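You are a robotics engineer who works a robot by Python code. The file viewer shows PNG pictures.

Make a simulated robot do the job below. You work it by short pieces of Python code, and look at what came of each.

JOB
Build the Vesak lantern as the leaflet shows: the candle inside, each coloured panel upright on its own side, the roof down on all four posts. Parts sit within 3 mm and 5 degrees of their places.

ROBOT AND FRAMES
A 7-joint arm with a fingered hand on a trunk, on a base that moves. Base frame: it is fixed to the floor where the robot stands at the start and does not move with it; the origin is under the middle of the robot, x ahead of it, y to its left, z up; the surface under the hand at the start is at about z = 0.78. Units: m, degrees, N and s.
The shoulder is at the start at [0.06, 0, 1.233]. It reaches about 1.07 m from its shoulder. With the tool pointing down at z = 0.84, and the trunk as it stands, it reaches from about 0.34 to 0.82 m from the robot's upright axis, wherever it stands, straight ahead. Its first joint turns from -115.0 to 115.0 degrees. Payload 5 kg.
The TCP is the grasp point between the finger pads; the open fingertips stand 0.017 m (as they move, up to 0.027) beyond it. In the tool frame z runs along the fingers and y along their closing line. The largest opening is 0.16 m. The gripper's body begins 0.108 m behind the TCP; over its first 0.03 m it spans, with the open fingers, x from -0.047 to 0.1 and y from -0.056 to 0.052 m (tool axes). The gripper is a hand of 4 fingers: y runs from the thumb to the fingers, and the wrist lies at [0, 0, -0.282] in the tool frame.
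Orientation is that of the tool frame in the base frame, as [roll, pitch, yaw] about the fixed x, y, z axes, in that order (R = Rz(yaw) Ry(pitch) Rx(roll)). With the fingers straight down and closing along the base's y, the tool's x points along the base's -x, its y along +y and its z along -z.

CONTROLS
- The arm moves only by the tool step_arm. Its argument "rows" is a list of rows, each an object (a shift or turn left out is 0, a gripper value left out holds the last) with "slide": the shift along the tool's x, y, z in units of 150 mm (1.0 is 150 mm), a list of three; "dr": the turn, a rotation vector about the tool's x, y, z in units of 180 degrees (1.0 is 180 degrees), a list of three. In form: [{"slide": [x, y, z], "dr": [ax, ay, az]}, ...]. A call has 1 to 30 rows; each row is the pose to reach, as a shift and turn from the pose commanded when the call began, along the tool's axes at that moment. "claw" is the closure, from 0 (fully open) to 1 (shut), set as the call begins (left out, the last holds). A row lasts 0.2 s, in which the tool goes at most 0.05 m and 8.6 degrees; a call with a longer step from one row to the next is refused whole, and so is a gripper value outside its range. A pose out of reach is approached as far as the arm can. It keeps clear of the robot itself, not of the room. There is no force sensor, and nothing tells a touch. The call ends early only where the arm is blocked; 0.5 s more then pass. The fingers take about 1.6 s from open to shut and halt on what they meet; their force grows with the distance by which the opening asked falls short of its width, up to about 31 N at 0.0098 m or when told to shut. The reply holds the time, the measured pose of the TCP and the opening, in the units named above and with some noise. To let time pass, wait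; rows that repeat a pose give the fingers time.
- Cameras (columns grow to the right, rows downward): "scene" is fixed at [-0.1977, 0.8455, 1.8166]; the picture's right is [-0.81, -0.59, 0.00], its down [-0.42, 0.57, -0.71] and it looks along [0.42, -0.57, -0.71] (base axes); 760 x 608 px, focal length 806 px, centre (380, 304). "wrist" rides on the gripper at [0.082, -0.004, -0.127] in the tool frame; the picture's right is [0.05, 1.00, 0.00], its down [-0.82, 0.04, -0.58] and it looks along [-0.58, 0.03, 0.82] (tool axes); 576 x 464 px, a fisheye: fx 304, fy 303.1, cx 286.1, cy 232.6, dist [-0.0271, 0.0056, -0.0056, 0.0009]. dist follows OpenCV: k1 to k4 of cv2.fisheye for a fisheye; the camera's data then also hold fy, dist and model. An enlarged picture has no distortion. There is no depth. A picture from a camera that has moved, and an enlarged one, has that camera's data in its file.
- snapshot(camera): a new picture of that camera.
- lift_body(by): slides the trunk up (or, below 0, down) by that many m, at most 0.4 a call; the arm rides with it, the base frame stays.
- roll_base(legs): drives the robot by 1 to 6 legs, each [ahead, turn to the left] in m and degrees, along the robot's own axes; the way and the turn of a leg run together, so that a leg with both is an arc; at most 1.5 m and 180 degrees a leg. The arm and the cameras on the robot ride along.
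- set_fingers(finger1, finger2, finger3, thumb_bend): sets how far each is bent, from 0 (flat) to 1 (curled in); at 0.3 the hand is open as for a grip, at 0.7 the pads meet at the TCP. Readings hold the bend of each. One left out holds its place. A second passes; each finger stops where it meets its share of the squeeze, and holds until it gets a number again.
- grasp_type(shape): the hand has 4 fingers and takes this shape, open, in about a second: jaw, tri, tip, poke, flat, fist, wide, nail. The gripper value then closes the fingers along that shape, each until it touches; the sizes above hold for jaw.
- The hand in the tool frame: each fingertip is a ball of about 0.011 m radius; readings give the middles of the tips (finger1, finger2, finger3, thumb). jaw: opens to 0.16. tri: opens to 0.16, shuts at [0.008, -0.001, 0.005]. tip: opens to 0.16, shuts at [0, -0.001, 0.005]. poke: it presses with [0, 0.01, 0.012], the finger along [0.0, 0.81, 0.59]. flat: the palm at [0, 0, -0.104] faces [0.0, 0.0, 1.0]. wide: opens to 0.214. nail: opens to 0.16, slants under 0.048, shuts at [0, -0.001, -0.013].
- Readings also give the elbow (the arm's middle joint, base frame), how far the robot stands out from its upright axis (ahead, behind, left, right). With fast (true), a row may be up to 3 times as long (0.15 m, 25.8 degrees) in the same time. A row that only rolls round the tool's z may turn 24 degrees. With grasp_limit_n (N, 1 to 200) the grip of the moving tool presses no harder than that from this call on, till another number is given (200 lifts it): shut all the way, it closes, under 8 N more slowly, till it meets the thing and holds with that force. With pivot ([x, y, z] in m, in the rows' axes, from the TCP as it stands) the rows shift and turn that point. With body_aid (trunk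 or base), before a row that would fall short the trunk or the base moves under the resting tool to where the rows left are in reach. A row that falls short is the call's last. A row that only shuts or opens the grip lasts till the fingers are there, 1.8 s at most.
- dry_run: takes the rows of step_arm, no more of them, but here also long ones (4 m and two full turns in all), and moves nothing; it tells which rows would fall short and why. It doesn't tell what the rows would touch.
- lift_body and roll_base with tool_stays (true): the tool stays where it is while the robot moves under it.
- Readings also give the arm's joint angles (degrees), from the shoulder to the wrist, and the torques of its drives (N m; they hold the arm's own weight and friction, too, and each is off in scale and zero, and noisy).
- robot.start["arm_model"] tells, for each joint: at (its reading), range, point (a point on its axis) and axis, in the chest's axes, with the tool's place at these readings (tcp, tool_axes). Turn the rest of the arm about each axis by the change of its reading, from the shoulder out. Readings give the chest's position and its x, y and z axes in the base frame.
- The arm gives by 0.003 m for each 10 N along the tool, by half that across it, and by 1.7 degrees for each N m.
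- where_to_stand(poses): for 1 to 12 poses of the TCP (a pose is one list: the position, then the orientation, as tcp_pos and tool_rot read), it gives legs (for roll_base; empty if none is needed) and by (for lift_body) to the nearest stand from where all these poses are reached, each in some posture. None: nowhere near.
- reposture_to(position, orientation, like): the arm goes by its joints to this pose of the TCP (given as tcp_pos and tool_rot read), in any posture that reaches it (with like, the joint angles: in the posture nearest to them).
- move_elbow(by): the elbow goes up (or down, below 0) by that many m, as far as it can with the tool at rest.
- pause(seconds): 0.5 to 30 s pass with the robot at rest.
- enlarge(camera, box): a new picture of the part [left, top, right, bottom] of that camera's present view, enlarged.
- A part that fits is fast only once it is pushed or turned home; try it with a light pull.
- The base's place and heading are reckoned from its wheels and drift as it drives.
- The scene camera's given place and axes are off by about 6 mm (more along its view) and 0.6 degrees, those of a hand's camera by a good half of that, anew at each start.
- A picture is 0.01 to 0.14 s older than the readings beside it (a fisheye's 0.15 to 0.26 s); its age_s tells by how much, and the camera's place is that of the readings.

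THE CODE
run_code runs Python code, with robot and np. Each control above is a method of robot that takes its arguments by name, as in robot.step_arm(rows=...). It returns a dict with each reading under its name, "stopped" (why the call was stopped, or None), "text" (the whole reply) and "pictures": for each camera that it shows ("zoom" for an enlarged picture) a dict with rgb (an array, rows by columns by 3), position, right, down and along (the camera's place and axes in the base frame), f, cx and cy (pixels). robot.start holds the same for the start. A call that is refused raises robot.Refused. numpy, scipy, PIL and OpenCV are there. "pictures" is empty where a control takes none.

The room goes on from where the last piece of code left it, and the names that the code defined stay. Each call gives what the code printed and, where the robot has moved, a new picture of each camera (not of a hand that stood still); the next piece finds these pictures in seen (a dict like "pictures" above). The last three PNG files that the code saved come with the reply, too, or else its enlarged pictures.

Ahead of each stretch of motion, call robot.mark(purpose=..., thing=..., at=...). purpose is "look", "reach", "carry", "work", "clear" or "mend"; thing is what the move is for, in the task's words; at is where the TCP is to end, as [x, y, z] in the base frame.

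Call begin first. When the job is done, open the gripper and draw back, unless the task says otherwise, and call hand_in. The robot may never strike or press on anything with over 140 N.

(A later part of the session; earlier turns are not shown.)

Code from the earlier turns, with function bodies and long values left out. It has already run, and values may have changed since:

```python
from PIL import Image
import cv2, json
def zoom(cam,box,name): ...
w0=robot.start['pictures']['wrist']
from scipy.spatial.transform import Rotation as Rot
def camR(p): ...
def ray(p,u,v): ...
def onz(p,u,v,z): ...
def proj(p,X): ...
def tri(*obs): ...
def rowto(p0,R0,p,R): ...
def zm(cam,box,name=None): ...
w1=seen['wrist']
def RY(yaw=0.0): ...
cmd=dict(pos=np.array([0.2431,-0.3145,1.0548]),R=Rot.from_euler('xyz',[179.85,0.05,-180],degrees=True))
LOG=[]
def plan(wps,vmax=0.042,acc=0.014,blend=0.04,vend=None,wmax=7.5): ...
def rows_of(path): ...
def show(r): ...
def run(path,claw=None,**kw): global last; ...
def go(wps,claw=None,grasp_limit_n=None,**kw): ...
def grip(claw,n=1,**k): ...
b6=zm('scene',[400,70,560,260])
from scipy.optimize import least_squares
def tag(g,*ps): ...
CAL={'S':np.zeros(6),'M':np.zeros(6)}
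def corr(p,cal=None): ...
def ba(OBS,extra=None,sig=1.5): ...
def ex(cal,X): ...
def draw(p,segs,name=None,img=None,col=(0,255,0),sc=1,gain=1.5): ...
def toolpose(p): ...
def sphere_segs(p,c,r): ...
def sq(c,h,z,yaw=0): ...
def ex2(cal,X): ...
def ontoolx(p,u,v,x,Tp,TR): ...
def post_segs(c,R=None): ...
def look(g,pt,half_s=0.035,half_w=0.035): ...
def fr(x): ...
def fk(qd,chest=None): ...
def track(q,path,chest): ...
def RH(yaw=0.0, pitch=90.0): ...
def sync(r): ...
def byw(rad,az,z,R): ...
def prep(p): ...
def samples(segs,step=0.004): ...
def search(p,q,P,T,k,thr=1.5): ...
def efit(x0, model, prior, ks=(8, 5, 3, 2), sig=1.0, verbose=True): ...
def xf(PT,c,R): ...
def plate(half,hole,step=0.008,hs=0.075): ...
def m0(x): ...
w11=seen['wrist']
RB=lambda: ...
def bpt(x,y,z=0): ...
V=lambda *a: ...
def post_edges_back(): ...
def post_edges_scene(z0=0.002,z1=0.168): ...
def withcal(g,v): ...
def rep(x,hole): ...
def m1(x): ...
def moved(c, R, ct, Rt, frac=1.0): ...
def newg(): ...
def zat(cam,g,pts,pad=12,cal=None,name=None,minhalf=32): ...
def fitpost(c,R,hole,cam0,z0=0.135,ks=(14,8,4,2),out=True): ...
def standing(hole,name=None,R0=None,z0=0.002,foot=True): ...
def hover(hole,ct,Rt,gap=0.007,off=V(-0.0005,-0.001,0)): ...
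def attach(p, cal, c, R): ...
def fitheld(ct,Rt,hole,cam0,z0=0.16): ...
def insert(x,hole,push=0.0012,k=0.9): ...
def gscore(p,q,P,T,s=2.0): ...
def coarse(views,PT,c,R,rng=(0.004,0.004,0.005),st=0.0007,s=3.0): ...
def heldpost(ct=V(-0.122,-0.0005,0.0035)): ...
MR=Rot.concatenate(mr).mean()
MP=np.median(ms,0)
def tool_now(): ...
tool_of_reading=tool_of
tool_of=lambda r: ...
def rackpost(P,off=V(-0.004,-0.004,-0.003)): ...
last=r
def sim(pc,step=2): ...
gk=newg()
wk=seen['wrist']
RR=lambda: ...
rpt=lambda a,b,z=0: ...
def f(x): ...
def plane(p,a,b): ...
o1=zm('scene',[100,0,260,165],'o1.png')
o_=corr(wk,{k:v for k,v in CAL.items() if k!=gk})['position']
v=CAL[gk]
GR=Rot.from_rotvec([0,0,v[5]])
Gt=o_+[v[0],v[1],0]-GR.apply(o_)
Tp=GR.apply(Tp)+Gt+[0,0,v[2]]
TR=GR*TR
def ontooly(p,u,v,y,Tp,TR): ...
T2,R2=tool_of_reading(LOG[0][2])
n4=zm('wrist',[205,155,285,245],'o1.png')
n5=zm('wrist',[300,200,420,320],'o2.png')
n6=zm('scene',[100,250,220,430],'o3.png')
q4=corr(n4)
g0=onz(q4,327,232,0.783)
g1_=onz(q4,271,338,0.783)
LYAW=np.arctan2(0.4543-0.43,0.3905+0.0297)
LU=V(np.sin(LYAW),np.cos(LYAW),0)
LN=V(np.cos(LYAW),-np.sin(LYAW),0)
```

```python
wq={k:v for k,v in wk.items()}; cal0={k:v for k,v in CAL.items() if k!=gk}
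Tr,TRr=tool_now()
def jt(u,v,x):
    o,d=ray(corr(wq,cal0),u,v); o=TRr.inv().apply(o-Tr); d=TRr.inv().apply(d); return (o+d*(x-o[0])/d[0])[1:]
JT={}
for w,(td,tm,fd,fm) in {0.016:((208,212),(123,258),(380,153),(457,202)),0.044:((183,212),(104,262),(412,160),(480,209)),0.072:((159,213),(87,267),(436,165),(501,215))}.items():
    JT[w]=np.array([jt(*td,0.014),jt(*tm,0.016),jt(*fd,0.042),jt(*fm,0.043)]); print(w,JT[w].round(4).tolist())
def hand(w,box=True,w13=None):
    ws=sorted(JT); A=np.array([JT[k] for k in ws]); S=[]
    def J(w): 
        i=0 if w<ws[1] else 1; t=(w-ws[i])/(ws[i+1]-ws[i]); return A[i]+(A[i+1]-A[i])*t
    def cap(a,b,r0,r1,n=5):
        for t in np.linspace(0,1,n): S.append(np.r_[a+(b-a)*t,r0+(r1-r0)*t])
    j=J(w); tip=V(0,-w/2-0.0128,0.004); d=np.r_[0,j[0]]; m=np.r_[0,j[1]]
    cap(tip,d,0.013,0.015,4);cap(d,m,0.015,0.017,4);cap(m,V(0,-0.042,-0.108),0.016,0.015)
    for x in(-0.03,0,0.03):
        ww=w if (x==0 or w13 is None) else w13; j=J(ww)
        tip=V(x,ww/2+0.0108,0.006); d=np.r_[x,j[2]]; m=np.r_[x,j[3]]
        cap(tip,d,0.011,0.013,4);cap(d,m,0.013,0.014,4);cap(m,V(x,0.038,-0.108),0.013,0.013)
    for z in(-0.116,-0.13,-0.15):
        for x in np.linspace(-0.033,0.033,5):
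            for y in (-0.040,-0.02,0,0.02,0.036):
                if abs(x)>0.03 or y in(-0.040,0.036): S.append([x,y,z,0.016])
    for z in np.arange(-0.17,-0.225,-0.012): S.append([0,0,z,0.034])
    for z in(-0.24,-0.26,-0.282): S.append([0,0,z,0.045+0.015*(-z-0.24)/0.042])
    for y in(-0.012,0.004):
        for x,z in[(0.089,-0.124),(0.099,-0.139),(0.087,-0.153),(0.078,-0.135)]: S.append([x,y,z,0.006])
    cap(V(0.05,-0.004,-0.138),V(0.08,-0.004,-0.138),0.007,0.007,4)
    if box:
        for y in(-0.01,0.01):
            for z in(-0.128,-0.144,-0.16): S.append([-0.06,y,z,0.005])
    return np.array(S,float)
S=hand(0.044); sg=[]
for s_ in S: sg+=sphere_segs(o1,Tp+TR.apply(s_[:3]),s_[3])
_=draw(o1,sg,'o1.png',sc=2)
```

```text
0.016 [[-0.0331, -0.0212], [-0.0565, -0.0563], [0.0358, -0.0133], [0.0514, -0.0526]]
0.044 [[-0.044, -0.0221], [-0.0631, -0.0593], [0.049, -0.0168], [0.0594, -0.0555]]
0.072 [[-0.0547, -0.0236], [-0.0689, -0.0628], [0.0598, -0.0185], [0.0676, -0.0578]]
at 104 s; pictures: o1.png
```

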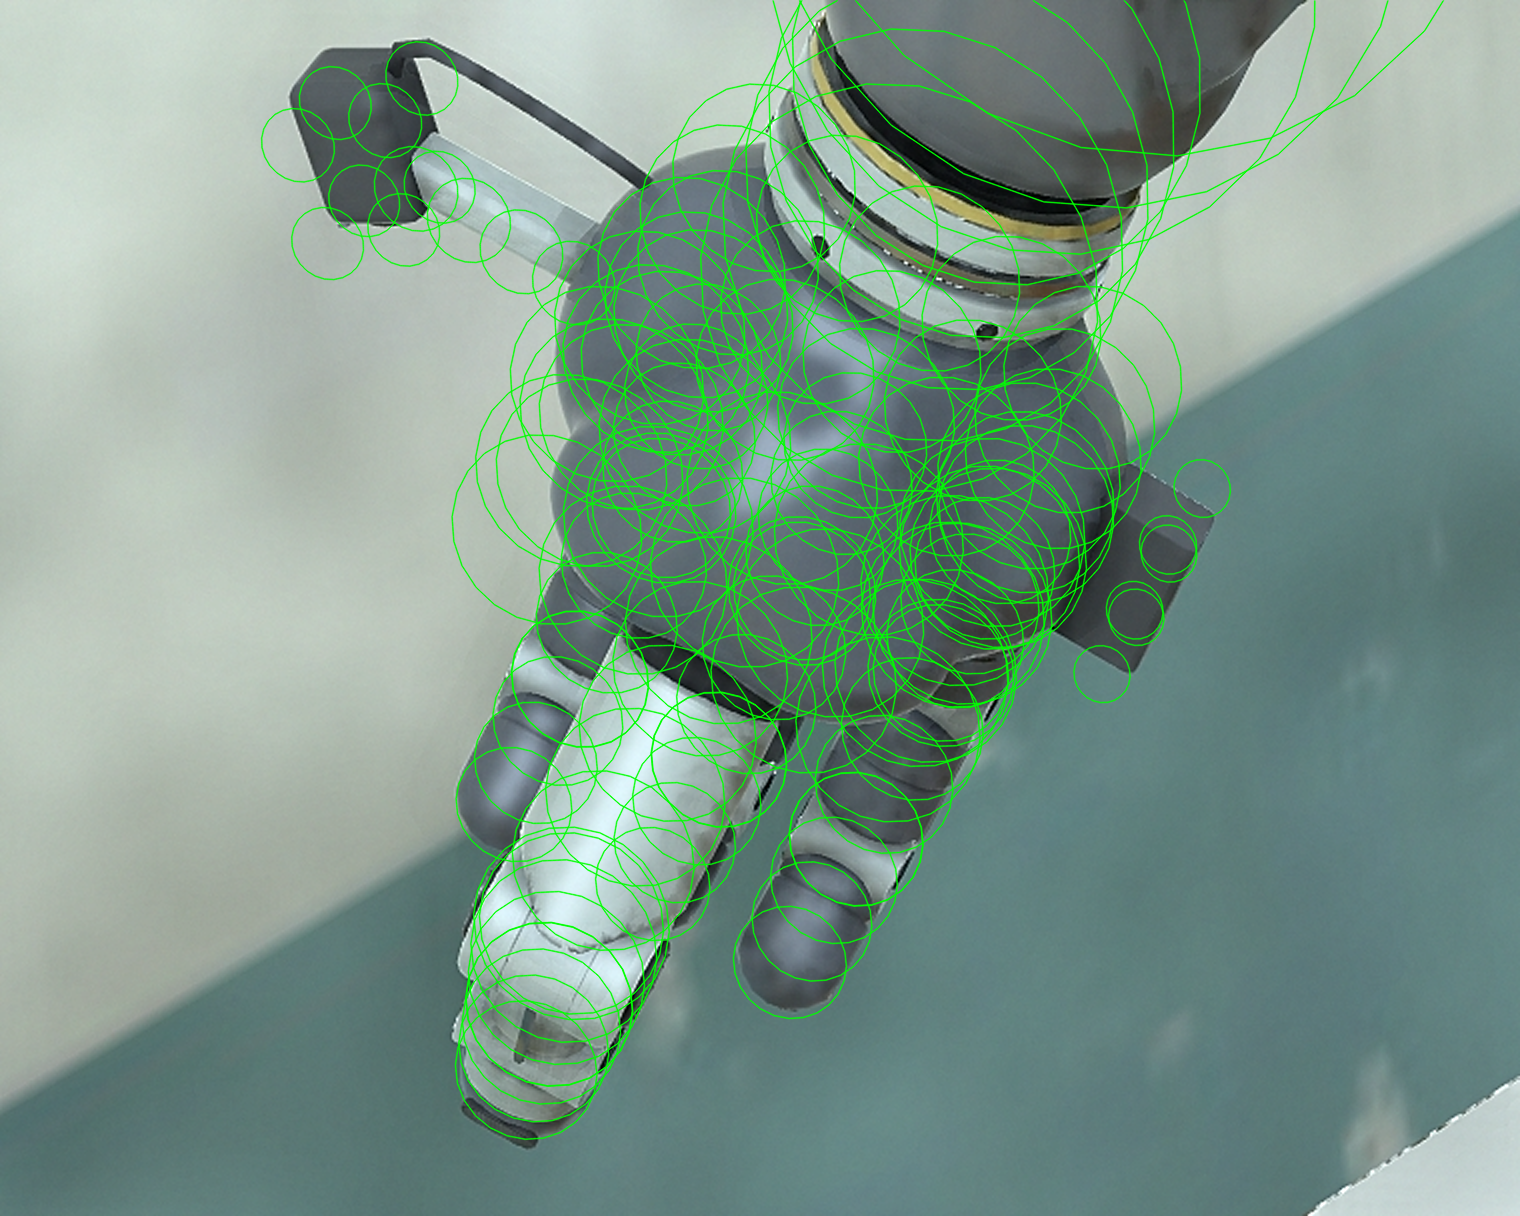

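```python
from scipy.optimize import minimize
WALL=0.749; CAN=V(0.706,0.2075,0.78); CH=0.078
LT=V(0.6033,0.3837,1.044); LB=V(0.4543,0.3905,0.78); LS=(LT-LB)/np.linalg.norm(LT-LB); LH=np.linalg.norm(LT-LB); LNN=np.cross(LU,LS); LNN*=np.sign(LNN[0])
def sdbox(Q,lo,hi):
    d=np.maximum(lo-Q,Q-hi); return np.linalg.norm(np.maximum(d,0),axis=1)+np.minimum(d.max(1),0)
def clear(S,p,R,candle=True):
    C=p+R.apply(S[:,:3]); r=S[:,3]; o={}
    o['wall']=WALL-C[:,0]-r; o['table']=C[:,2]-0.783-r
    Q=(C-LB)@np.array([LU,LS,LNN]).T; o['board']=sdbox(Q,V(-0.421,0,0),V(0,LH,0.004))-r
    for k,gy in(('g1',0),('g2',-0.252)):
        a=(C-g0)@LU-gy; n=((C-g0)@LN)*0.974+(C[:,2]-0.783)*0.225; 
        o[k]=np.hypot(np.maximum(np.maximum(n,0),np.maximum(C[:,2]-1.01,0)),np.maximum(abs(a)-0.002,0))-r
    if candle:
        dr=np.hypot(C[:,0]-CAN[0],C[:,1]-CAN[1])-0.011; dz=C[:,2]-0.78-CH-0.004
        o['candle']=np.hypot(np.maximum(dr,0),np.maximum(dz,0))+np.minimum(np.maximum(dr,dz),0)-r
    return o
def RG(psi,th,ph=0): return Rot.from_euler('z',psi,degrees=True)*Rot.from_euler('y',-th,degrees=True)*Rot.from_euler('x',ph,degrees=True)*RY(0)
PIN=V(0,-0.001,0.005)
def mins(o): return {k:round(float(v.min())*1e3,1) for k,v in o.items()}
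Se=hand(0.038)
best=[]
for zb in (0.835,0.842):
  for psi in (10,15,20,25,30,35):
    for th in (10,12,14,16,18):
        R=RG(psi,th); p=V(CAN[0],CAN[1],zb)-R.apply(PIN); m=mins(clear(Se,p,R,False)); best.append((min(m.values()),zb,psi,th,m))
for b in sorted(best,key=lambda b:-b[0])[:8]: print(b)
```

```text
(12.7, 0.842, 20, 16, {'wall': 15.2, 'table': 38.8, 'board': 12.7, 'g1': 48.6, 'g2': 94.5})
(12.0, 0.842, 25, 16, {'wall': 12.0, 'table': 38.8, 'board': 14.6, 'g1': 51.5, 'g2': 84.6})
(11.1, 0.842, 15, 16, {'wall': 11.9, 'table': 38.8, 'board': 11.1, 'g1': 46.8, 'g2': 105.2})
(10.9, 0.835, 25, 16, {'wall': 12.0, 'table': 31.8, 'board': 10.9, 'g1': 50.7, 'g2': 84.5})
(10.5, 0.835, 15, 14, {'wall': 10.5, 'table': 32.8, 'board': 15.0, 'g1': 46.7, 'g2': 106.4})
(10.5, 0.835, 20, 14, {'wall': 10.5, 'table': 32.8, 'board': 16.5, 'g1': 48.3, 'g2': 96.2})
(10.5, 0.842, 15, 14, {'wall': 10.5, 'table': 39.8, 'board': 18.7, 'g1': 47.9, 'g2': 106.4})
(10.5, 0.842, 20, 14, {'wall': 10.5, 'table': 39.8, 'board': 20.1, 'g1': 49.4, 'g2': 96.2})
at 104 s; pictures: none, as the robot has not moved
```

```python
from scipy.interpolate import PchipInterpolator
Rg=RG(21,15); pg=V(CAN[0],CAN[1],0.841)-Rg.apply(PIN); print(pg,mins(clear(Se,pg,Rg)))
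Sx=hand(0.02,w13=0.0)
cs=np.array([np.r_[Rg.inv().apply(V(CAN[0],CAN[1],z)-pg),0.011] for z in np.linspace(0.791,0.853,6)])
ZK=np.array([pg[2],0.858,0.875,0.895,0.92,0.95,0.98,1.01,1.04,1.075])
def pathfun(v):
    K=np.r_[[[pg[0],pg[1],21,15]],v.reshape(-1,4)*[0.01,0.01,5,3]]; return PchipInterpolator(ZK,K)
zz=np.linspace(ZK[0],ZK[-1],48)
def evalp(v,det=False):
    F=pathfun(v)(zz); out=[]
    for z,(x_,y_,ps,th) in zip(zz,F):
        R=RG(ps,th); p=V(x_,y_,z); a=clear(Se,p,R); b=clear(np.r_[Sx,cs],p,R,False); b.pop('table')
        a['candle']=a['candle']+0.005
        if det: out.append((round(z,3),round(x_,4),round(y_,4),round(ps,1),round(th,1),mins(a),mins(b)))
        else: out.append(np.concatenate([np.sort(q)[:3] for q in list(a.values())+list(b.values())]))
    return out if det else np.concatenate(out)
K0=np.array([[0.70,0.203,24,13],[0.692,0.198,28,10],[0.683,0.19,40,6],[0.677,0.185,52,3],[0.675,0.18,50,2],[0.675,0.18,42,2],[0.675,0.18,35,2],[0.675,0.18,35,2],[0.675,0.18,35,2]])
v0=(K0/[0.01,0.01,5,3]).ravel()
def res(v):
    c=evalp(v); K=np.r_[[[pg[0]/0.01,pg[1]/0.01,21/5,5]],v.reshape(-1,4)]
    sl=np.diff(K,axis=0)/np.diff(ZK)[:,None]*0.025
    return np.r_[(np.maximum(0.016-c,0)/0.004)**2,0.8*np.diff(sl,axis=0).ravel(),0.35*sl.ravel()]
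import time; t=time.time()
so=least_squares(res,v0,max_nfev=25,diff_step=1e-3); print(time.time()-t,so.cost)
for row in evalp(so.x,True)[::2]: print(*row)
```

```text
[0.7044 0.208  0.8458] {'wall': 12.5, 'table': 38.3, 'board': 16.2, 'g1': 49.3, 'g2': 93.3, 'candle': 6.8}
12.077644348144531 42.42226665856316
0.846 0.7044 0.208 21.0 15.0 {'wall': 12.5, 'table': 38.3, 'board': 16.2, 'g1': 49.3, 'g2': 93.3, 'candle': 11.8} {'wall': 8.9, 'board': 16.2, 'g1': 59.4, 'g2': 93.3}
0.856 0.6879 0.1967 31.9 10.9 {'wall': 15.1, 'table': 50.0, 'board': 16.4, 'g1': 59.9, 'g2': 66.5, 'candle': 14.7} {'wall': 15.1, 'board': 16.4, 'g1': 64.7, 'g2': 66.5}
0.865 0.6774 0.1804 41.7 6.6 {'wall': 14.5, 'table': 61.9, 'board': 16.2, 'g1': 68.1, 'g2': 48.4, 'candle': 13.0} {'wall': 14.5, 'board': 16.2, 'g1': 76.6, 'g2': 48.4}
0.875 0.6707 0.1601 49.9 2.7 {'wall': 14.0, 'table': 73.7, 'board': 14.0, 'g1': 78.6, 'g2': 40.9, 'candle': 23.2} {'wall': 14.0, 'board': 14.0, 'g1': 88.2, 'g2': 40.9}
0.885 0.6666 0.1383 56.2 -0.9 {'wall': 13.5, 'table': 84.4, 'board': 11.8, 'g1': 95.9, 'g2': 43.2, 'candle': 41.0} {'wall': 13.5, 'board': 11.8, 'g1': 104.5, 'g2': 43.2}
0.895 0.6643 0.1164 59.5 -3.0 {'wall': 12.9, 'table': 93.0, 'board': 12.7, 'g1': 116.0, 'g2': 51.1, 'candle': 60.6} {'wall': 13.5, 'board': 12.7, 'g1': 123.9, 'g2': 51.1}
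0.904 0.6635 0.0966 59.3 -3.2 {'wall': 13.8, 'table': 102.7, 'board': 13.5, 'g1': 135.3, 'g2': 37.6, 'candle': 78.5} {'wall': 14.0, 'board': 13.5, 'g1': 143.0, 'g2': 39.6}
0.914 0.663 0.0781 58.8 -3.3 {'wall': 14.3, 'table': 112.4, 'board': 13.2, 'g1': 153.5, 'g2': 24.7, 'candle': 96.5} {'wall': 14.3, 'board': 13.2, 'g1': 161.2, 'g2': 30.5}
0.924 0.663 0.0616 57.7 -3.2 {'wall': 14.1, 'table': 122.2, 'board': 13.5, 'g1': 169.9, 'g2': 17.8, 'candle': 113.3} {'wall': 14.1, 'board': 13.5, 'g1': 177.6, 'g2': 25.1}
0.934 0.664 0.0466 53.8 -2.1 {'wall': 14.0, 'table': 132.5, 'board': 14.6, 'g1': 185.1, 'g2': 18.6, 'candle': 128.3} {'wall': 14.0, 'board': 14.6, 'g1': 193.4, 'g2': 25.7}
0.943 0.6655 0.0329 48.5 -0.7 {'wall': 14.5, 'table': 143.0, 'board': 13.8, 'g1': 199.4, 'g2': 22.1, 'candle': 142.5} {'wall': 14.5, 'board': 16.1, 'g1': 208.3, 'g2': 29.6}
0.953 0.667 0.021 43.9 0.3 {'wall': 14.9, 'table': 153.0, 'board': 13.0, 'g1': 212.3, 'g2': 27.0, 'candle': 156.4} {'wall': 14.9, 'board': 17.0, 'g1': 221.7, 'g2': 35.0}
0.963 0.6689 0.0102 39.4 1.0 {'wall': 14.7, 'table': 162.4, 'board': 14.0, 'g1': 224.5, 'g2': 33.5, 'candle': 169.7} {'wall': 14.7, 'board': 17.8, 'g1': 234.2, 'g2': 41.6}
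0.973 0.6707 0.0007 35.3 1.5 {'wall': 14.7, 'table': 171.8, 'board': 14.4, 'g1': 235.7, 'g2': 40.3, 'candle': 182.6} {'wall': 14.7, 'board': 20.0, 'g1': 245.7, 'g2': 48.5}
0.982 0.6715 -0.0076 32.4 1.6 {'wall': 15.0, 'table': 181.5, 'board': 13.9, 'g1': 245.4, 'g2': 46.4, 'candle': 194.9} {'wall': 15.0, 'board': 21.2, 'g1': 255.5, 'g2': 54.6}
0.992 0.6718 -0.0148 30.3 1.6 {'wall': 15.3, 'table': 191.3, 'board': 14.8, 'g1': 253.7, 'g2': 51.9, 'candle': 206.5} {'wall': 15.3, 'board': 20.8, 'g1': 263.9, 'g2': 60.3}
1.002 0.672 -0.0213 28.7 1.6 {'wall': 15.6, 'table': 201.0, 'board': 18.4, 'g1': 261.2, 'g2': 57.1, 'candle': 217.5} {'wall': 15.6, 'board': 22.8, 'g1': 271.5, 'g2': 65.6}
1.012 0.6721 -0.027 27.8 1.5 {'wall': 15.8, 'table': 210.8, 'board': 20.8, 'g1': 267.8, 'g2': 62.1, 'candle': 228.1} {'wall': 15.8, 'board': 26.8, 'g1': 277.7, 'g2': 70.6}
1.021 0.6717 -0.0322 27.3 1.3 {'wall': 16.0, 'table': 220.7, 'board': 22.9, 'g1': 273.5, 'g2': 66.5, 'candle': 238.2} {'wall': 16.0, 'board': 29.2, 'g1': 283.1, 'g2': 75.2}
1.031 0.671 -0.0368 27.0 1.0 {'wall': 16.3, 'table': 230.6, 'board': 24.9, 'g1': 278.6, 'g2': 71.9, 'candle': 248.0} {'wall': 16.3, 'board': 31.6, 'g1': 288.0, 'g2': 79.4}
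1.041 0.6704 -0.0412 26.9 0.7 {'wall': 16.4, 'table': 240.5, 'board': 26.6, 'g1': 283.4, 'g2': 76.0, 'candle': 257.7} {'wall': 16.4, 'board': 34.2, 'g1': 292.7, 'g2': 85.5}
1.051 0.6698 -0.0455 26.9 0.5 {'wall': 16.6, 'table': 250.4, 'board': 30.4, 'g1': 288.0, 'g2': 81.6, 'candle': 267.2} {'wall': 16.6, 'board': 36.4, 'g1': 297.3, 'g2': 91.4}
1.06 0.6691 -0.0495 26.9 0.2 {'wall': 16.7, 'table': 260.3, 'board': 34.1, 'g1': 292.4, 'g2': 87.4, 'candle': 276.8} {'wall': 16.7, 'board': 40.4, 'g1': 301.7, 'g2': 99.2}
1.07 0.6684 -0.0533 26.9 -0.1 {'wall': 16.8, 'table': 270.1, 'board': 37.8, 'g1': 296.6, 'g2': 91.3, 'candle': 286.2} {'wall': 16.8, 'board': 45.6, 'g1': 306.9, 'g2': 103.4}
at 104 s; pictures: none, as the robot has not moved
```

```python
def res2(v):
    K=v.reshape(-1,4); return np.r_[res(v),np.maximum(17.0-K[:,1],0)*3]
so=least_squares(res2,v0,max_nfev=40,diff_step=1e-3); print(so.cost)
for row in evalp(so.x,True)[::2]: print(*row[:5],{k:row[5][k] for k in('wall','board','candle','g2')},{k:row[6][k] for k in('wall','board')})
vpath=so.x.copy()
```

```text
100.47221412787417
0.846 0.7044 0.208 21.0 15.0 {'wall': 12.5, 'board': 16.2, 'candle': 11.8, 'g2': 93.3} {'wall': 8.9, 'board': 16.2}
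0.856 0.6882 0.1974 30.7 10.5 {'wall': 14.7, 'board': 15.8, 'candle': 14.8, 'g2': 69.4} {'wall': 14.7, 'board': 15.8}
0.865 0.6766 0.1868 40.5 5.7 {'wall': 14.2, 'board': 14.6, 'candle': 16.6, 'g2': 56.0} {'wall': 14.2, 'board': 14.6}
0.875 0.6688 0.1776 49.7 1.0 {'wall': 13.7, 'board': 13.1, 'candle': 26.2, 'g2': 57.0} {'wall': 13.7, 'board': 13.1}
0.885 0.6644 0.1709 58.2 -3.4 {'wall': 12.5, 'board': 10.9, 'candle': 37.3, 'g2': 63.3} {'wall': 12.5, 'board': 10.9}
0.895 0.6623 0.1664 63.1 -6.0 {'wall': 11.9, 'board': 11.8, 'candle': 45.7, 'g2': 69.9} {'wall': 13.1, 'board': 11.8}
0.904 0.6627 0.164 62.9 -5.6 {'wall': 11.8, 'board': 11.5, 'candle': 50.5, 'g2': 69.6} {'wall': 13.0, 'board': 11.5}
0.914 0.6638 0.1624 62.2 -4.5 {'wall': 11.4, 'board': 11.1, 'candle': 56.1, 'g2': 68.6} {'wall': 12.9, 'board': 11.1}
0.924 0.6654 0.1622 60.4 -3.1 {'wall': 11.4, 'board': 10.6, 'candle': 62.0, 'g2': 67.0} {'wall': 12.5, 'board': 10.6}
0.934 0.6686 0.1633 51.8 -0.5 {'wall': 11.8, 'board': 10.8, 'candle': 66.5, 'g2': 66.3} {'wall': 11.8, 'board': 10.8}
0.943 0.6721 0.165 40.6 2.0 {'wall': 12.9, 'board': 11.2, 'candle': 72.8, 'g2': 65.3} {'wall': 12.9, 'board': 13.3}
0.953 0.674 0.1665 33.1 2.7 {'wall': 14.2, 'board': 12.5, 'candle': 81.4, 'g2': 77.6} {'wall': 14.2, 'board': 14.5}
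0.963 0.6751 0.1679 27.9 2.8 {'wall': 15.0, 'board': 13.3, 'candle': 90.6, 'g2': 90.2} {'wall': 15.0, 'board': 16.3}
0.973 0.6758 0.1693 23.7 2.8 {'wall': 14.9, 'board': 14.4, 'candle': 100.1, 'g2': 102.1} {'wall': 14.9, 'board': 18.7}
0.982 0.676 0.1706 20.8 2.8 {'wall': 14.3, 'board': 14.5, 'candle': 109.8, 'g2': 111.2} {'wall': 14.3, 'board': 19.5}
0.992 0.6756 0.1719 18.7 2.9 {'wall': 14.6, 'board': 14.5, 'candle': 119.7, 'g2': 112.0} {'wall': 14.6, 'board': 18.7}
1.002 0.675 0.1731 17.1 3.1 {'wall': 15.5, 'board': 17.1, 'candle': 129.5, 'g2': 114.8} {'wall': 15.5, 'board': 19.7}
1.012 0.6745 0.1742 15.6 3.2 {'wall': 16.0, 'board': 18.8, 'candle': 139.3, 'g2': 123.6} {'wall': 16.0, 'board': 22.3}
1.021 0.6742 0.1751 14.2 3.3 {'wall': 16.3, 'board': 20.8, 'candle': 149.1, 'g2': 132.1} {'wall': 16.3, 'board': 25.1}
1.031 0.6739 0.176 12.9 3.3 {'wall': 16.6, 'board': 23.1, 'candle': 158.8, 'g2': 132.9} {'wall': 16.6, 'board': 26.9}
1.041 0.6736 0.1768 11.7 3.3 {'wall': 16.9, 'board': 25.4, 'candle': 168.6, 'g2': 133.6} {'wall': 16.9, 'board': 28.9}
1.051 0.6733 0.1776 10.5 3.4 {'wall': 17.3, 'board': 28.9, 'candle': 178.4, 'g2': 134.4} {'wall': 17.3, 'board': 31.7}
1.06 0.673 0.1783 9.4 3.4 {'wall': 17.8, 'board': 32.1, 'candle': 188.2, 'g2': 135.1} {'wall': 17.8, 'board': 35.4}
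1.07 0.6726 0.179 8.3 3.4 {'wall': 18.3, 'board': 35.3, 'candle': 197.8, 'g2': 135.9} {'wall': 18.3, 'board': 38.7}
at 104 s; pictures: none, as the robot has not moved
```

```python
G=dict(R=GR,t=Gt.copy())
def toW(p):
    if p.get('model')!='fisheye' and abs(p['position'][2]-1.8166)<1e-6: p['g']='S'; return p
    if p.get('inW'): return p
    p['position']=G['R'].apply(p['position'])+G['t']
    for k in('right','down','along'): p[k]=G['R'].apply(p[k])
    p['inW']=True; return p
def snap(cam): return toW(robot.snapshot(camera=cam)['pictures'][cam])
def zm(cam,box,name=None):
    p=toW(robot.enlarge(camera=cam,box=[float(b) for b in box])['pictures']['zoom'])
    if name: Image.fromarray(p['rgb']).save(name)
    return p
def zat(cam,g,pts,pad=12,cal=None,name=None,minhalf=32):
    p=snap(cam); p['g']='S' if cam=='scene' else g
    uv=proj(corr(p,cal),np.array(pts)); W,H=(760,608) if cam=='scene' else (576,464)
    lo,hi=uv.min(0)-pad,uv.max(0)+pad; c=(lo+hi)/2; h=np.maximum((hi-lo)/2,minhalf)
    z=zm(cam,[max(c[0]-h[0],0),max(c[1]-h[1],0),min(c[0]+h[0],W),min(c[1]+h[1],H)],name); z['g']=p['g']; return z
def tool_now():
    p=snap('wrist'); TR=Rot.from_matrix(camR(p))*MR.inv(); return np.array(p['position'])-TR.apply(MP),TR
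def readW(r): return G['R'].apply(r['tcp_pos'])+G['t'],G['R']*Rot.from_euler('xyz',r['tool_rot'],degrees=True)
def sync(r):
    a,A=readW(r); b,B=tool_now(); cmd['pos']=(a+b)/2; cmd['R']=Rot.concatenate([A,B]).mean()
def show(r):
    a,A=readW(r); print('t',r['time_s'],'tcpW',a.round(4),'-cmd mm',((a-cmd['pos'])*1e3).round(1),'deg',np.degrees((A*cmd['R'].inv()).as_rotvec()).round(2),'w',r['gripper_width'],'q',r['joint angles'])
def run(path,claw=None,**kw):
    global last
    while path:
        part,path=path[:30],path[30:]
        a=dict(rows=rows_of(part),**kw)
        if claw is not None: a['claw']=claw
        r=robot.step_arm(**a); last=r
        if r['stopped']:
            print('STOPPED',r['text']); sync(r); raise RuntimeError('stopped')
        cmd['pos'],cmd['R']=part[-1]
    LOG.append((cmd['pos'].copy(),cmd['R'],r)); show(r)
    return r
def sim(pc,step=2):
    ch=G['R'].apply(last['chest position'])+G['t']; Rc=G['R']*Rot.from_matrix(np.array(last['chest axes']).T)
    Rc=G['R']*Rot.from_euler('z',last['robot x, y, heading'][2],degrees=True)
    tr=track(last['joint angles'],[(Rc.inv().apply(p-ch),Rc.inv()*R) for p,R in pc],np.zeros(3))
    for (q_,e,J),(p,R) in list(zip(tr,pc))[::step]+[(tr[-1],pc[-1])]: print(p.round(3),q_.round(0),round(e,4),'elbow',(Rc.apply(J[3])+ch).round(2),'wrist',(Rc.apply(J[5])+ch).round(2))
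    d=robot.dry_run(rows=rows_of(pc if len(pc)<=30 else pc[::-2][::-1]))['text'].split('\n')[0]; print(len(pc),d); return d.startswith('every')
def mk(purpose,thing,at): robot.mark(purpose=purpose,thing=thing,at=[float(v) for v in G['R'].inv().apply(np.array(at)-G['t'])])
mk('reach','candle',pg)
r=robot.roll_base(legs=[[0.06,0]],tool_stays=True); last=r; sync(r); show(r); print(r['robot x, y, heading'],r['stopped'])
g=newg()
n3=zm('wrist',[170,300,400,430],'o3.png'); n2=zm('wrist',[120,60,400,300],'o2.png'); n1=zm('wrist',[288,145,348,205],'o1.png'); tag(g,n1,n2,n3); gk=g
print(proj(corr(n3),[rpt(.075,.075),rpt(.075,-.075),rpt(-.075,.075)]),proj(corr(n2),LT))
```

```text
t 106.4 tcpW [0.6268 0.2335 1.1738] -cmd mm [-0.1  1.7  0.6] deg [-0.   -0.01  0.07] w 0.044 q [-8.1, 18.6, 14.4, 103.7, -12.6, 32.9, 79.3]
[-0.039, -0.0067, -1.0] None
[[190.3196 210.5599]
 [343.0246 262.0168]
 [137.248  355.3865]] [[ 78.9593 279.0303]]
at 106 s; pictures: scene, wrist, o3.png, o2.png, o1.png
```

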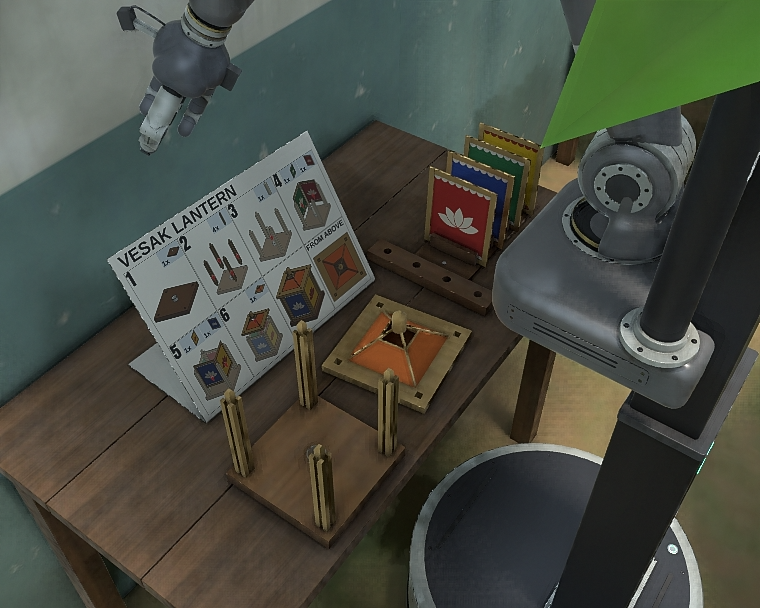

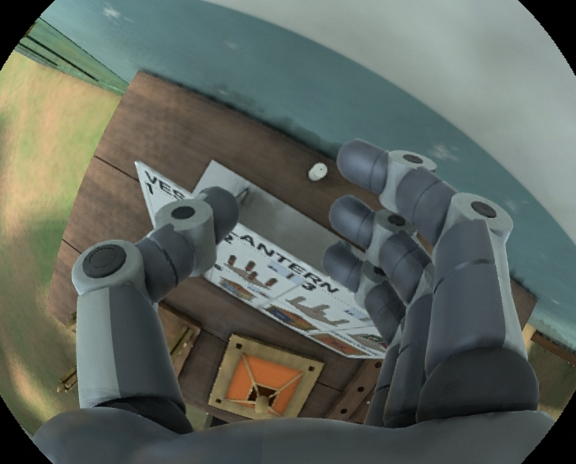

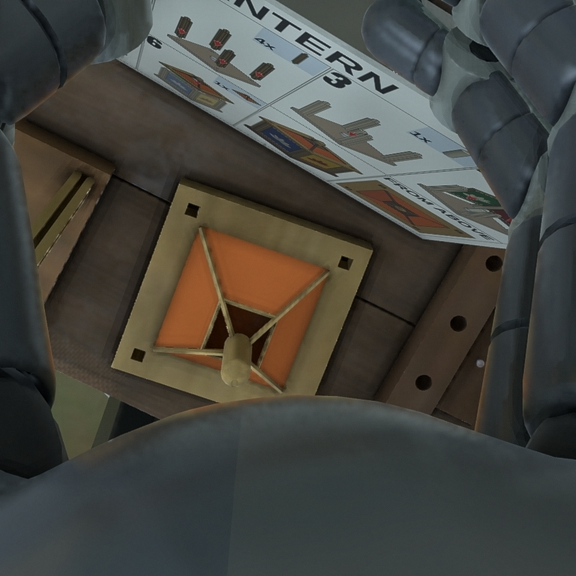

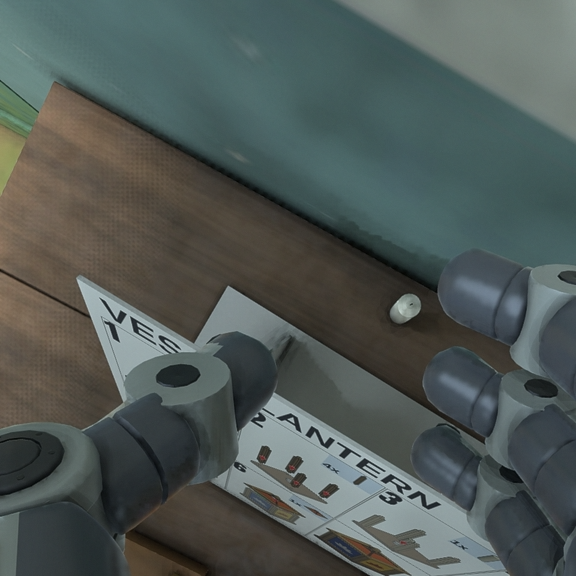

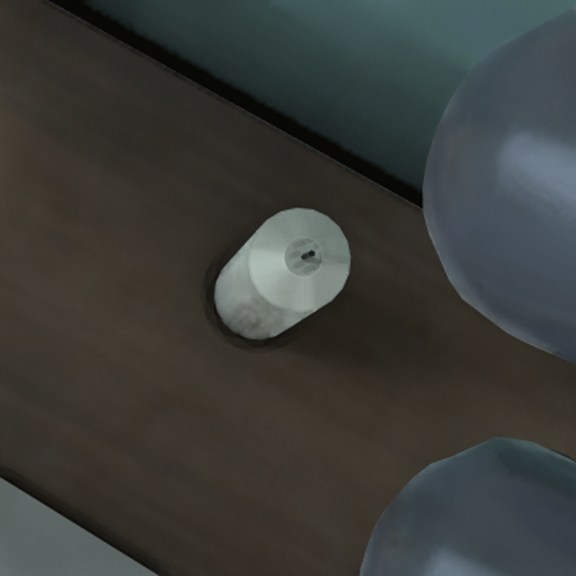

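```python
PF=pathfun(vpath)
def at(z): x_,y_,ps,th=PF(z); return V(x_,y_,z),RG(ps,th)
pe,Re=at(1.075); pe=pe-[0.004,0,0]
pc=plan([([0.62,0.22,1.15],RY(-135)),([0.625,0.2,1.125],RY(-60)),(pe,Re)],blend=0.03,wmax=8.3,acc=0.016)
print({k:min(mins(clear(hand(0.044),p,R))[k] for p,R in pc) for k in('wall','board')})
if sim(pc,4):
    r=run(pc,claw=0.755)
    g=newg(); we=snap('wrist'); tag(g,we)
    t1=zat('wrist',g,[CAN,CAN+[0,0,0.085]],20,name='o1.png'); t2=zm('wrist',[100,0,480,330],'o2.png'); tag(g,t2)
```

```text
{'wall': 22.5, 'board': 33.6}
[0.627 0.231 1.172] [ -8.  19.  15. 102. -13.  35.  77.] 0.0002 elbow [0.17 0.03 1.59] wrist [0.5  0.17 1.42]
[0.622 0.222 1.154] [-10.  33.  15.  79. -29.  75.  52.] 0.0 elbow [0.25 0.05 1.54] wrist [0.6  0.21 1.43]
[0.622 0.213 1.141] [ -8.  37.  19.  74. -36.  84.  22.] 0.0001 elbow [0.28 0.05 1.52] wrist [0.62 0.21 1.42]
[0.625 0.205 1.13 ] [ -4.  39.  25.  75. -40.  83.  -8.] 0.0001 elbow [0.28 0.03 1.51] wrist [0.62 0.2  1.41]
[0.635 0.196 1.114] [  0.  41.  30.  75. -44.  81. -37.] 0.0001 elbow [0.3  0.02 1.5 ] wrist [0.63 0.2  1.4 ]
[0.655 0.186 1.091] [  4.  45.  34.  75. -49.  78. -66.] 0.0002 elbow [0.31 0.   1.48] wrist [0.64 0.19 1.37]
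[0.668 0.179 1.075] [  6.  47.  37.  74. -52.  77. -86.] 0.0 elbow [ 0.32 -0.01  1.47] wrist [0.65 0.18 1.36]
[0.668 0.179 1.075] [  6.  47.  37.  74. -52.  77. -86.] 0.0 elbow [ 0.32 -0.01  1.47] wrist [0.65 0.18 1.36]
25 every row is in reach
t 111.7 tcpW [0.6686 0.1792 1.075 ] -cmd mm [ 0.2 -0.1  0. ] deg [-0.12  0.14  0.26] w 0.0394 q [4.9, 47.3, 35.9, 73.6, -50.7, 76.4, -87.2]
at 112 s; pictures: scene, wrist, o1.png, o2.png
```

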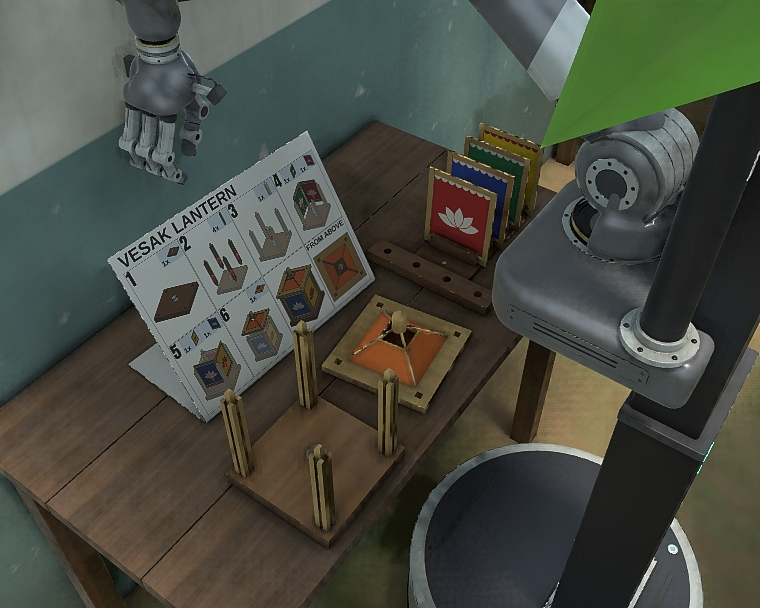

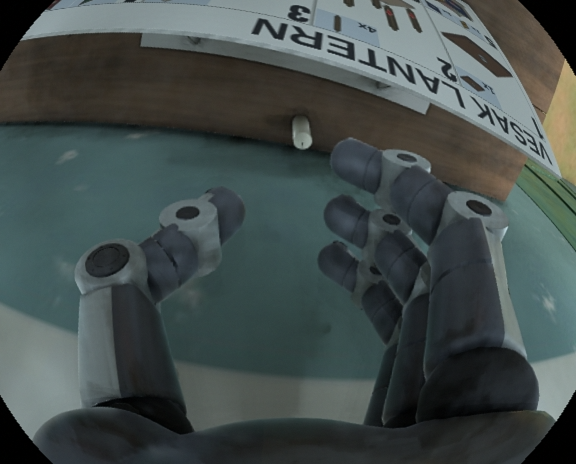

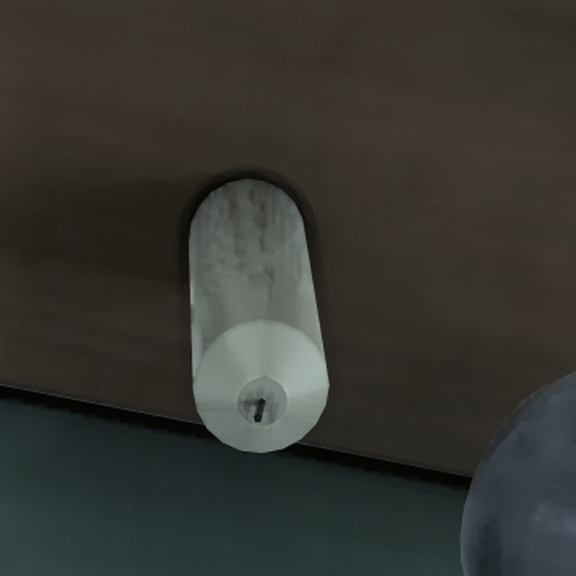

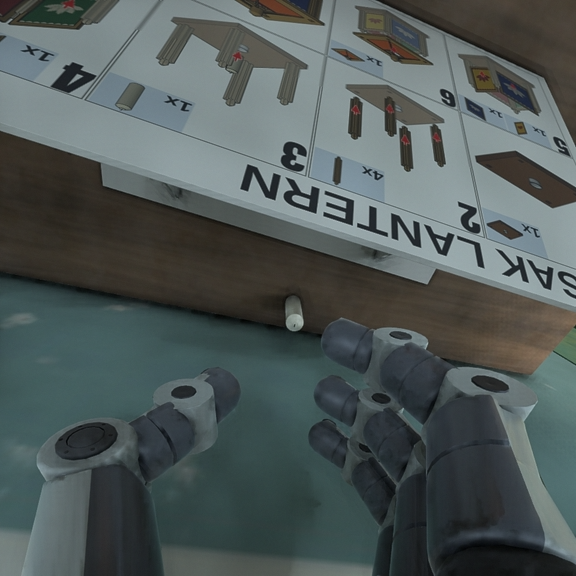

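```python
q=corr(t1);q2=corr(t2)
print('foot',onz(q,247.5,233,0.78),'dia',np.linalg.norm(onz(q,190,233,0.78)-onz(q,305,233,0.78)))
for z in(0.845,0.85,0.855,0.86): print(z,'rim',onz(q,261,386,z),'dia',np.linalg.norm(onz(q,193,383,z)-onz(q,329,389,z)))
print('table edge',onz(q,0,385,0.78),onz(q,470,477,0.78))
print('flap',onz(q2,428,283,0.782),onz(q2,104,185,0.782),'gussets',onz(q2,376,257,0.783),onz(q2,177,196,0.783))
print('top back edge',[onz(q2,u,v,1.042).round(4) for u,v in[(0,131),(102,163),(436,269),(576,312)]])
print('model edge',[(LT+LNN*0.004-LU*s).round(4) for s in(0,0.1,0.2,0.3)])
print('chip',proj(corr(we),[[0.7493,0.3593,1.0484],[0.7486,0.4101,0.8509]]), 'leaflet corner',proj(corr(we),LT))
hs=zm('scene',[95,0,245,195]); tag('S',hs)
Tp,TR=tool_now(); S=hand(0.0394); sg=[]
for s_ in S:
    if s_[2]>-0.06 or s_[0]>0.07 or s_[0]<-0.055: sg+=sphere_segs(hs,Tp+TR.apply(s_[:3]),s_[3])
_=draw(hs,sg,'o1.png',sc=2)
```

```text
foot [0.7098 0.2036 0.78  ] dia 0.02185649009762216
0.845 rim [0.7142 0.2053 0.845 ] dia 0.02286610498965669
0.85 rim [0.7124 0.2047 0.85  ] dia 0.02254213022333076
0.855 rim [0.7105 0.2041 0.855 ] dia 0.022218155457004805
0.86 rim [0.7087 0.2035 0.86  ] dia 0.021894180690678902
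table edge [0.7485 0.1621 0.78  ] [0.7482 0.2591 0.78  ]
flap [0.6467 0.3799 0.782 ] [ 0.6232 -0.0413  0.782 ] gussets [0.6307 0.2967 0.783 ] [0.6169 0.0422 0.783 ]
top back edge [array([0.589 , 0.0488, 1.042 ]), array([0.5911, 0.0871, 1.042 ]), array([0.6006, 0.245 , 1.042 ]), array([0.605 , 0.3307, 1.042 ])]
model edge [array([0.6068, 0.3835, 1.042 ]), array([0.601 , 0.2837, 1.042 ]), array([0.5952, 0.1838, 1.042 ]), array([0.5895, 0.084 , 1.042 ])]
chip [[461.558  303.0641]
 [434.2585 198.1197]] leaflet corner [[561.996 174.425]]
at 112 s; pictures: o1.png
```

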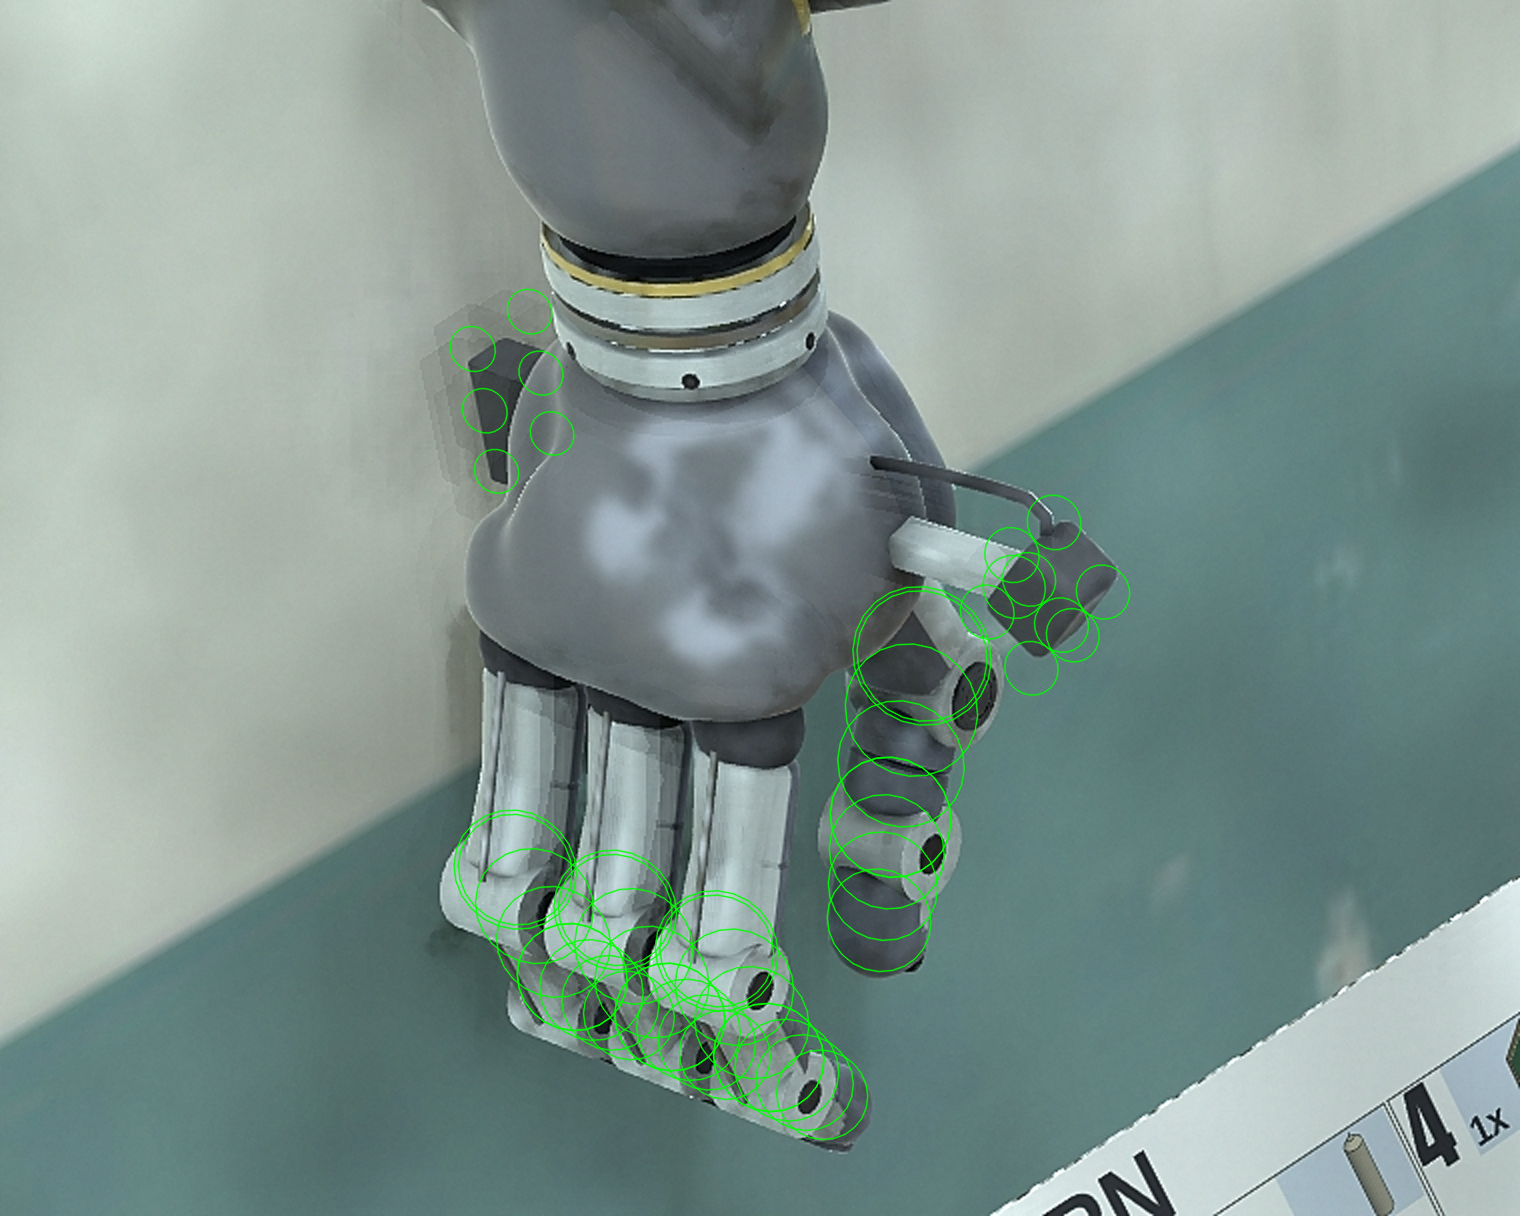

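```python
OFF=dict(top=V(0.002,-0.002,0),bot=V(0.0038,-0.0039,0))
def at(z):
    x_,y_,ps,th=PF(z); k=np.clip((z-ZK[0])/0.025,0,1)
    return V(x_,y_,z)+OFF['top']*k+OFF['bot']*(1-k),RG(ps,th)
def along(z0,z1,dp=0.014,da=5.0,ease=(True,True)):
    zs=np.linspace(z0,z1,300); P=[at(z) for z in zs]
    ds=np.array([max(np.linalg.norm(b[0]-a[0])/dp,np.degrees((a[1].inv()*b[1]).magnitude())/da) for a,b in zip(P[:-1],P[1:])]); S=np.r_[0,np.cumsum(ds)]
    v=np.ones(len(S))
    if ease[0]: v=np.minimum(v,np.sqrt(0.05+S*1.0))
    if ease[1]: v=np.minimum(v,np.sqrt(0.05+(S[-1]-S)*1.0))
    T=np.r_[0,np.cumsum(ds/(0.5*(v[1:]+v[:-1])))]; n=int(np.ceil(T[-1]))
    return [at(z) for z in np.interp(np.linspace(0,T[-1],n+1)[1:],T,zs)]
pc=along(1.075,0.864)
if sim(pc,4):
    r=run(pc)
    g=newg(); t3=zat('wrist',g,[CAN,CAN+[0,0,0.09]],25,name='o1.png')
    print(r['joint torques'])
```

```text
[0.675 0.177 1.069] [  5.  48.  36.  73. -51.  76. -88.] 0.0001 elbow [ 0.33 -0.01  1.47] wrist [0.66 0.17 1.35]
[0.676 0.172 1.015] [  6.  52.  36.  74. -52.  71. -91.] 0.0 elbow [ 0.34 -0.01  1.44] wrist [0.66 0.17 1.3 ]
[0.677 0.166 0.962] [   7.   57.   37.   75.  -54.   67. -102.] 0.0 elbow [ 0.36 -0.02  1.41] wrist [0.67 0.16 1.24]
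[0.672 0.162 0.937] [   8.   61.   38.   73.  -58.   69. -121.] 0.0 elbow [ 0.37 -0.02  1.39] wrist [0.67 0.16 1.22]
[0.665 0.162 0.906] [   4.   65.   36.   69.  -62.   74. -136.] 0.0 elbow [ 0.38 -0.    1.37] wrist [0.68 0.19 1.19]
[0.671 0.176 0.875] [   6.   67.   37.   72.  -60.   63. -119.] 0.0 elbow [ 0.38 -0.02  1.36] wrist [0.67 0.17 1.16]
[0.681 0.186 0.864] [   7.   66.   37.   75.  -58.   54. -104.] 0.0 elbow [ 0.38 -0.02  1.36] wrist [0.66 0.17 1.14]
24 every row is in reach
t 116.9 tcpW [0.6804 0.1861 0.8651] -cmd mm [-0.1  0.4  1.1] deg [-0.17  0.06 -0.04] w 0.0394 q [7.0, 66.9, 37.7, 74.8, -59.3, 54.7, -103.9]
[1.06, -25.63, 9.68, -9.84, -0.06, -0.19, 0.12]
at 117 s; pictures: scene, wrist, o1.png
```

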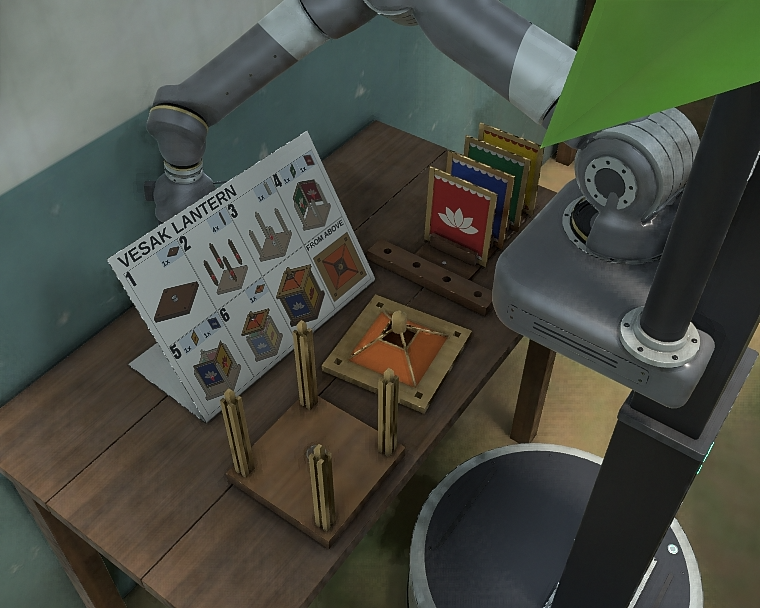

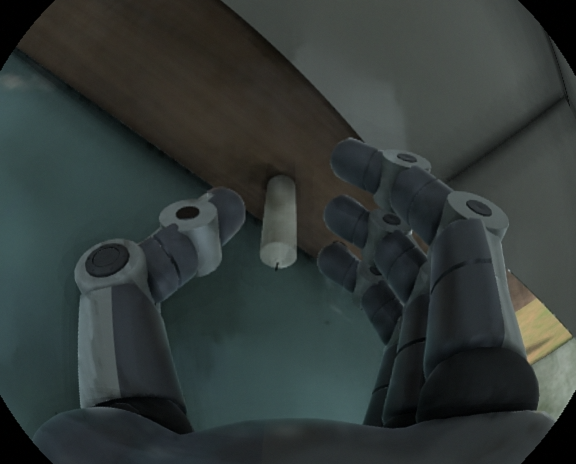

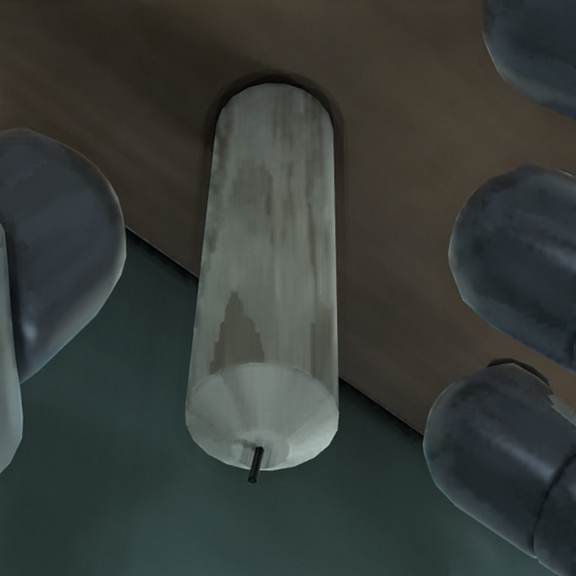

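```python
def cyl_edges(o,c,R,r,H,foot=True,top=True,z0=0.002,z1=None):
    ax=R.apply([0,0,1]); d=o-c; d=d-ax*(d@ax); L=np.linalg.norm(d); e1=d/L; e2=np.cross(ax,e1); a0=np.arccos(r/L)
    P=[];T=[]
    for s in(-1,1):
        for z in np.linspace(z0,H-0.002 if z1 is None else z1,18): P.append(c+ax*z+r*(np.cos(a0)*e1+s*np.sin(a0)*e2));T.append(ax)
    if foot:
        for a in np.linspace(-1.2,1.2,16): P.append(c+r*(np.cos(a)*e1+np.sin(a)*e2));T.append(-np.sin(a)*e1+np.cos(a)*e2)
    if top:
        for a in np.linspace(-2.6,2.6,26): P.append(c+ax*H+r*(np.cos(a)*e1+np.sin(a)*e2));T.append(-np.sin(a)*e1+np.cos(a)*e2)
    return np.array(P),np.array(T)
def dots(p,P,name=None,img=None,col=(0,255,0),gain=1.8):
    if img is None: img=np.clip(p['rgb'].astype(float)*gain,0,255).astype(np.uint8)
    for u,v in proj(corr(p),P): cv2.circle(img,(int(u),int(v)),1,col,-1)
    if name: Image.fromarray(img).save(name)
    return img
q=corr(t3); I3=Rot.identity()
foot=onz(q,275,130,0.78); print(foot,[ (z,onz(q,262,416,z).round(4)) for z in(0.85,0.855,0.86)])
x0=np.r_[foot,0.011,0.076]
def mc(x): return [(t3,q,*cyl_edges(q['position'],x[:3],I3,x[3],x[4]))]
x,sd=efit(x0,mc,lambda x:np.r_[(x[2]-0.78)/0.002,(x[3]-0.011)/0.0001],ks=(14,8,4,2)); print(x,sd*1e3)
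dots(t3,mc(x)[0][2],'o1.png'); xc=x
print('table edge',onz(q,126,228,x[2]),onz(q,422,435,x[2]))
Tp,TR=tool_now(); print('tool-cmd',(Tp-cmd['pos'])*1e3)
```

```text
[0.7118 0.2079 0.78  ] [(0.85, array([0.7162, 0.2119, 0.85  ])), (0.855, array([0.7123, 0.2086, 0.855 ])), (0.86, array([0.7083, 0.2054, 0.86  ]))]
  view W39 n 76 / 78 med|e| 0.51 in1px 0.91
[0.7112 0.2076 0.7828 0.0111 0.0742] [0.6837 0.5634 1.3679 0.0754 0.5286]
table edge [0.7481 0.2004 0.7828] [0.7489 0.2871 0.7828]
tool-cmd [0.3015 0.4201 1.9736]
at 117 s; pictures: o1.png
```

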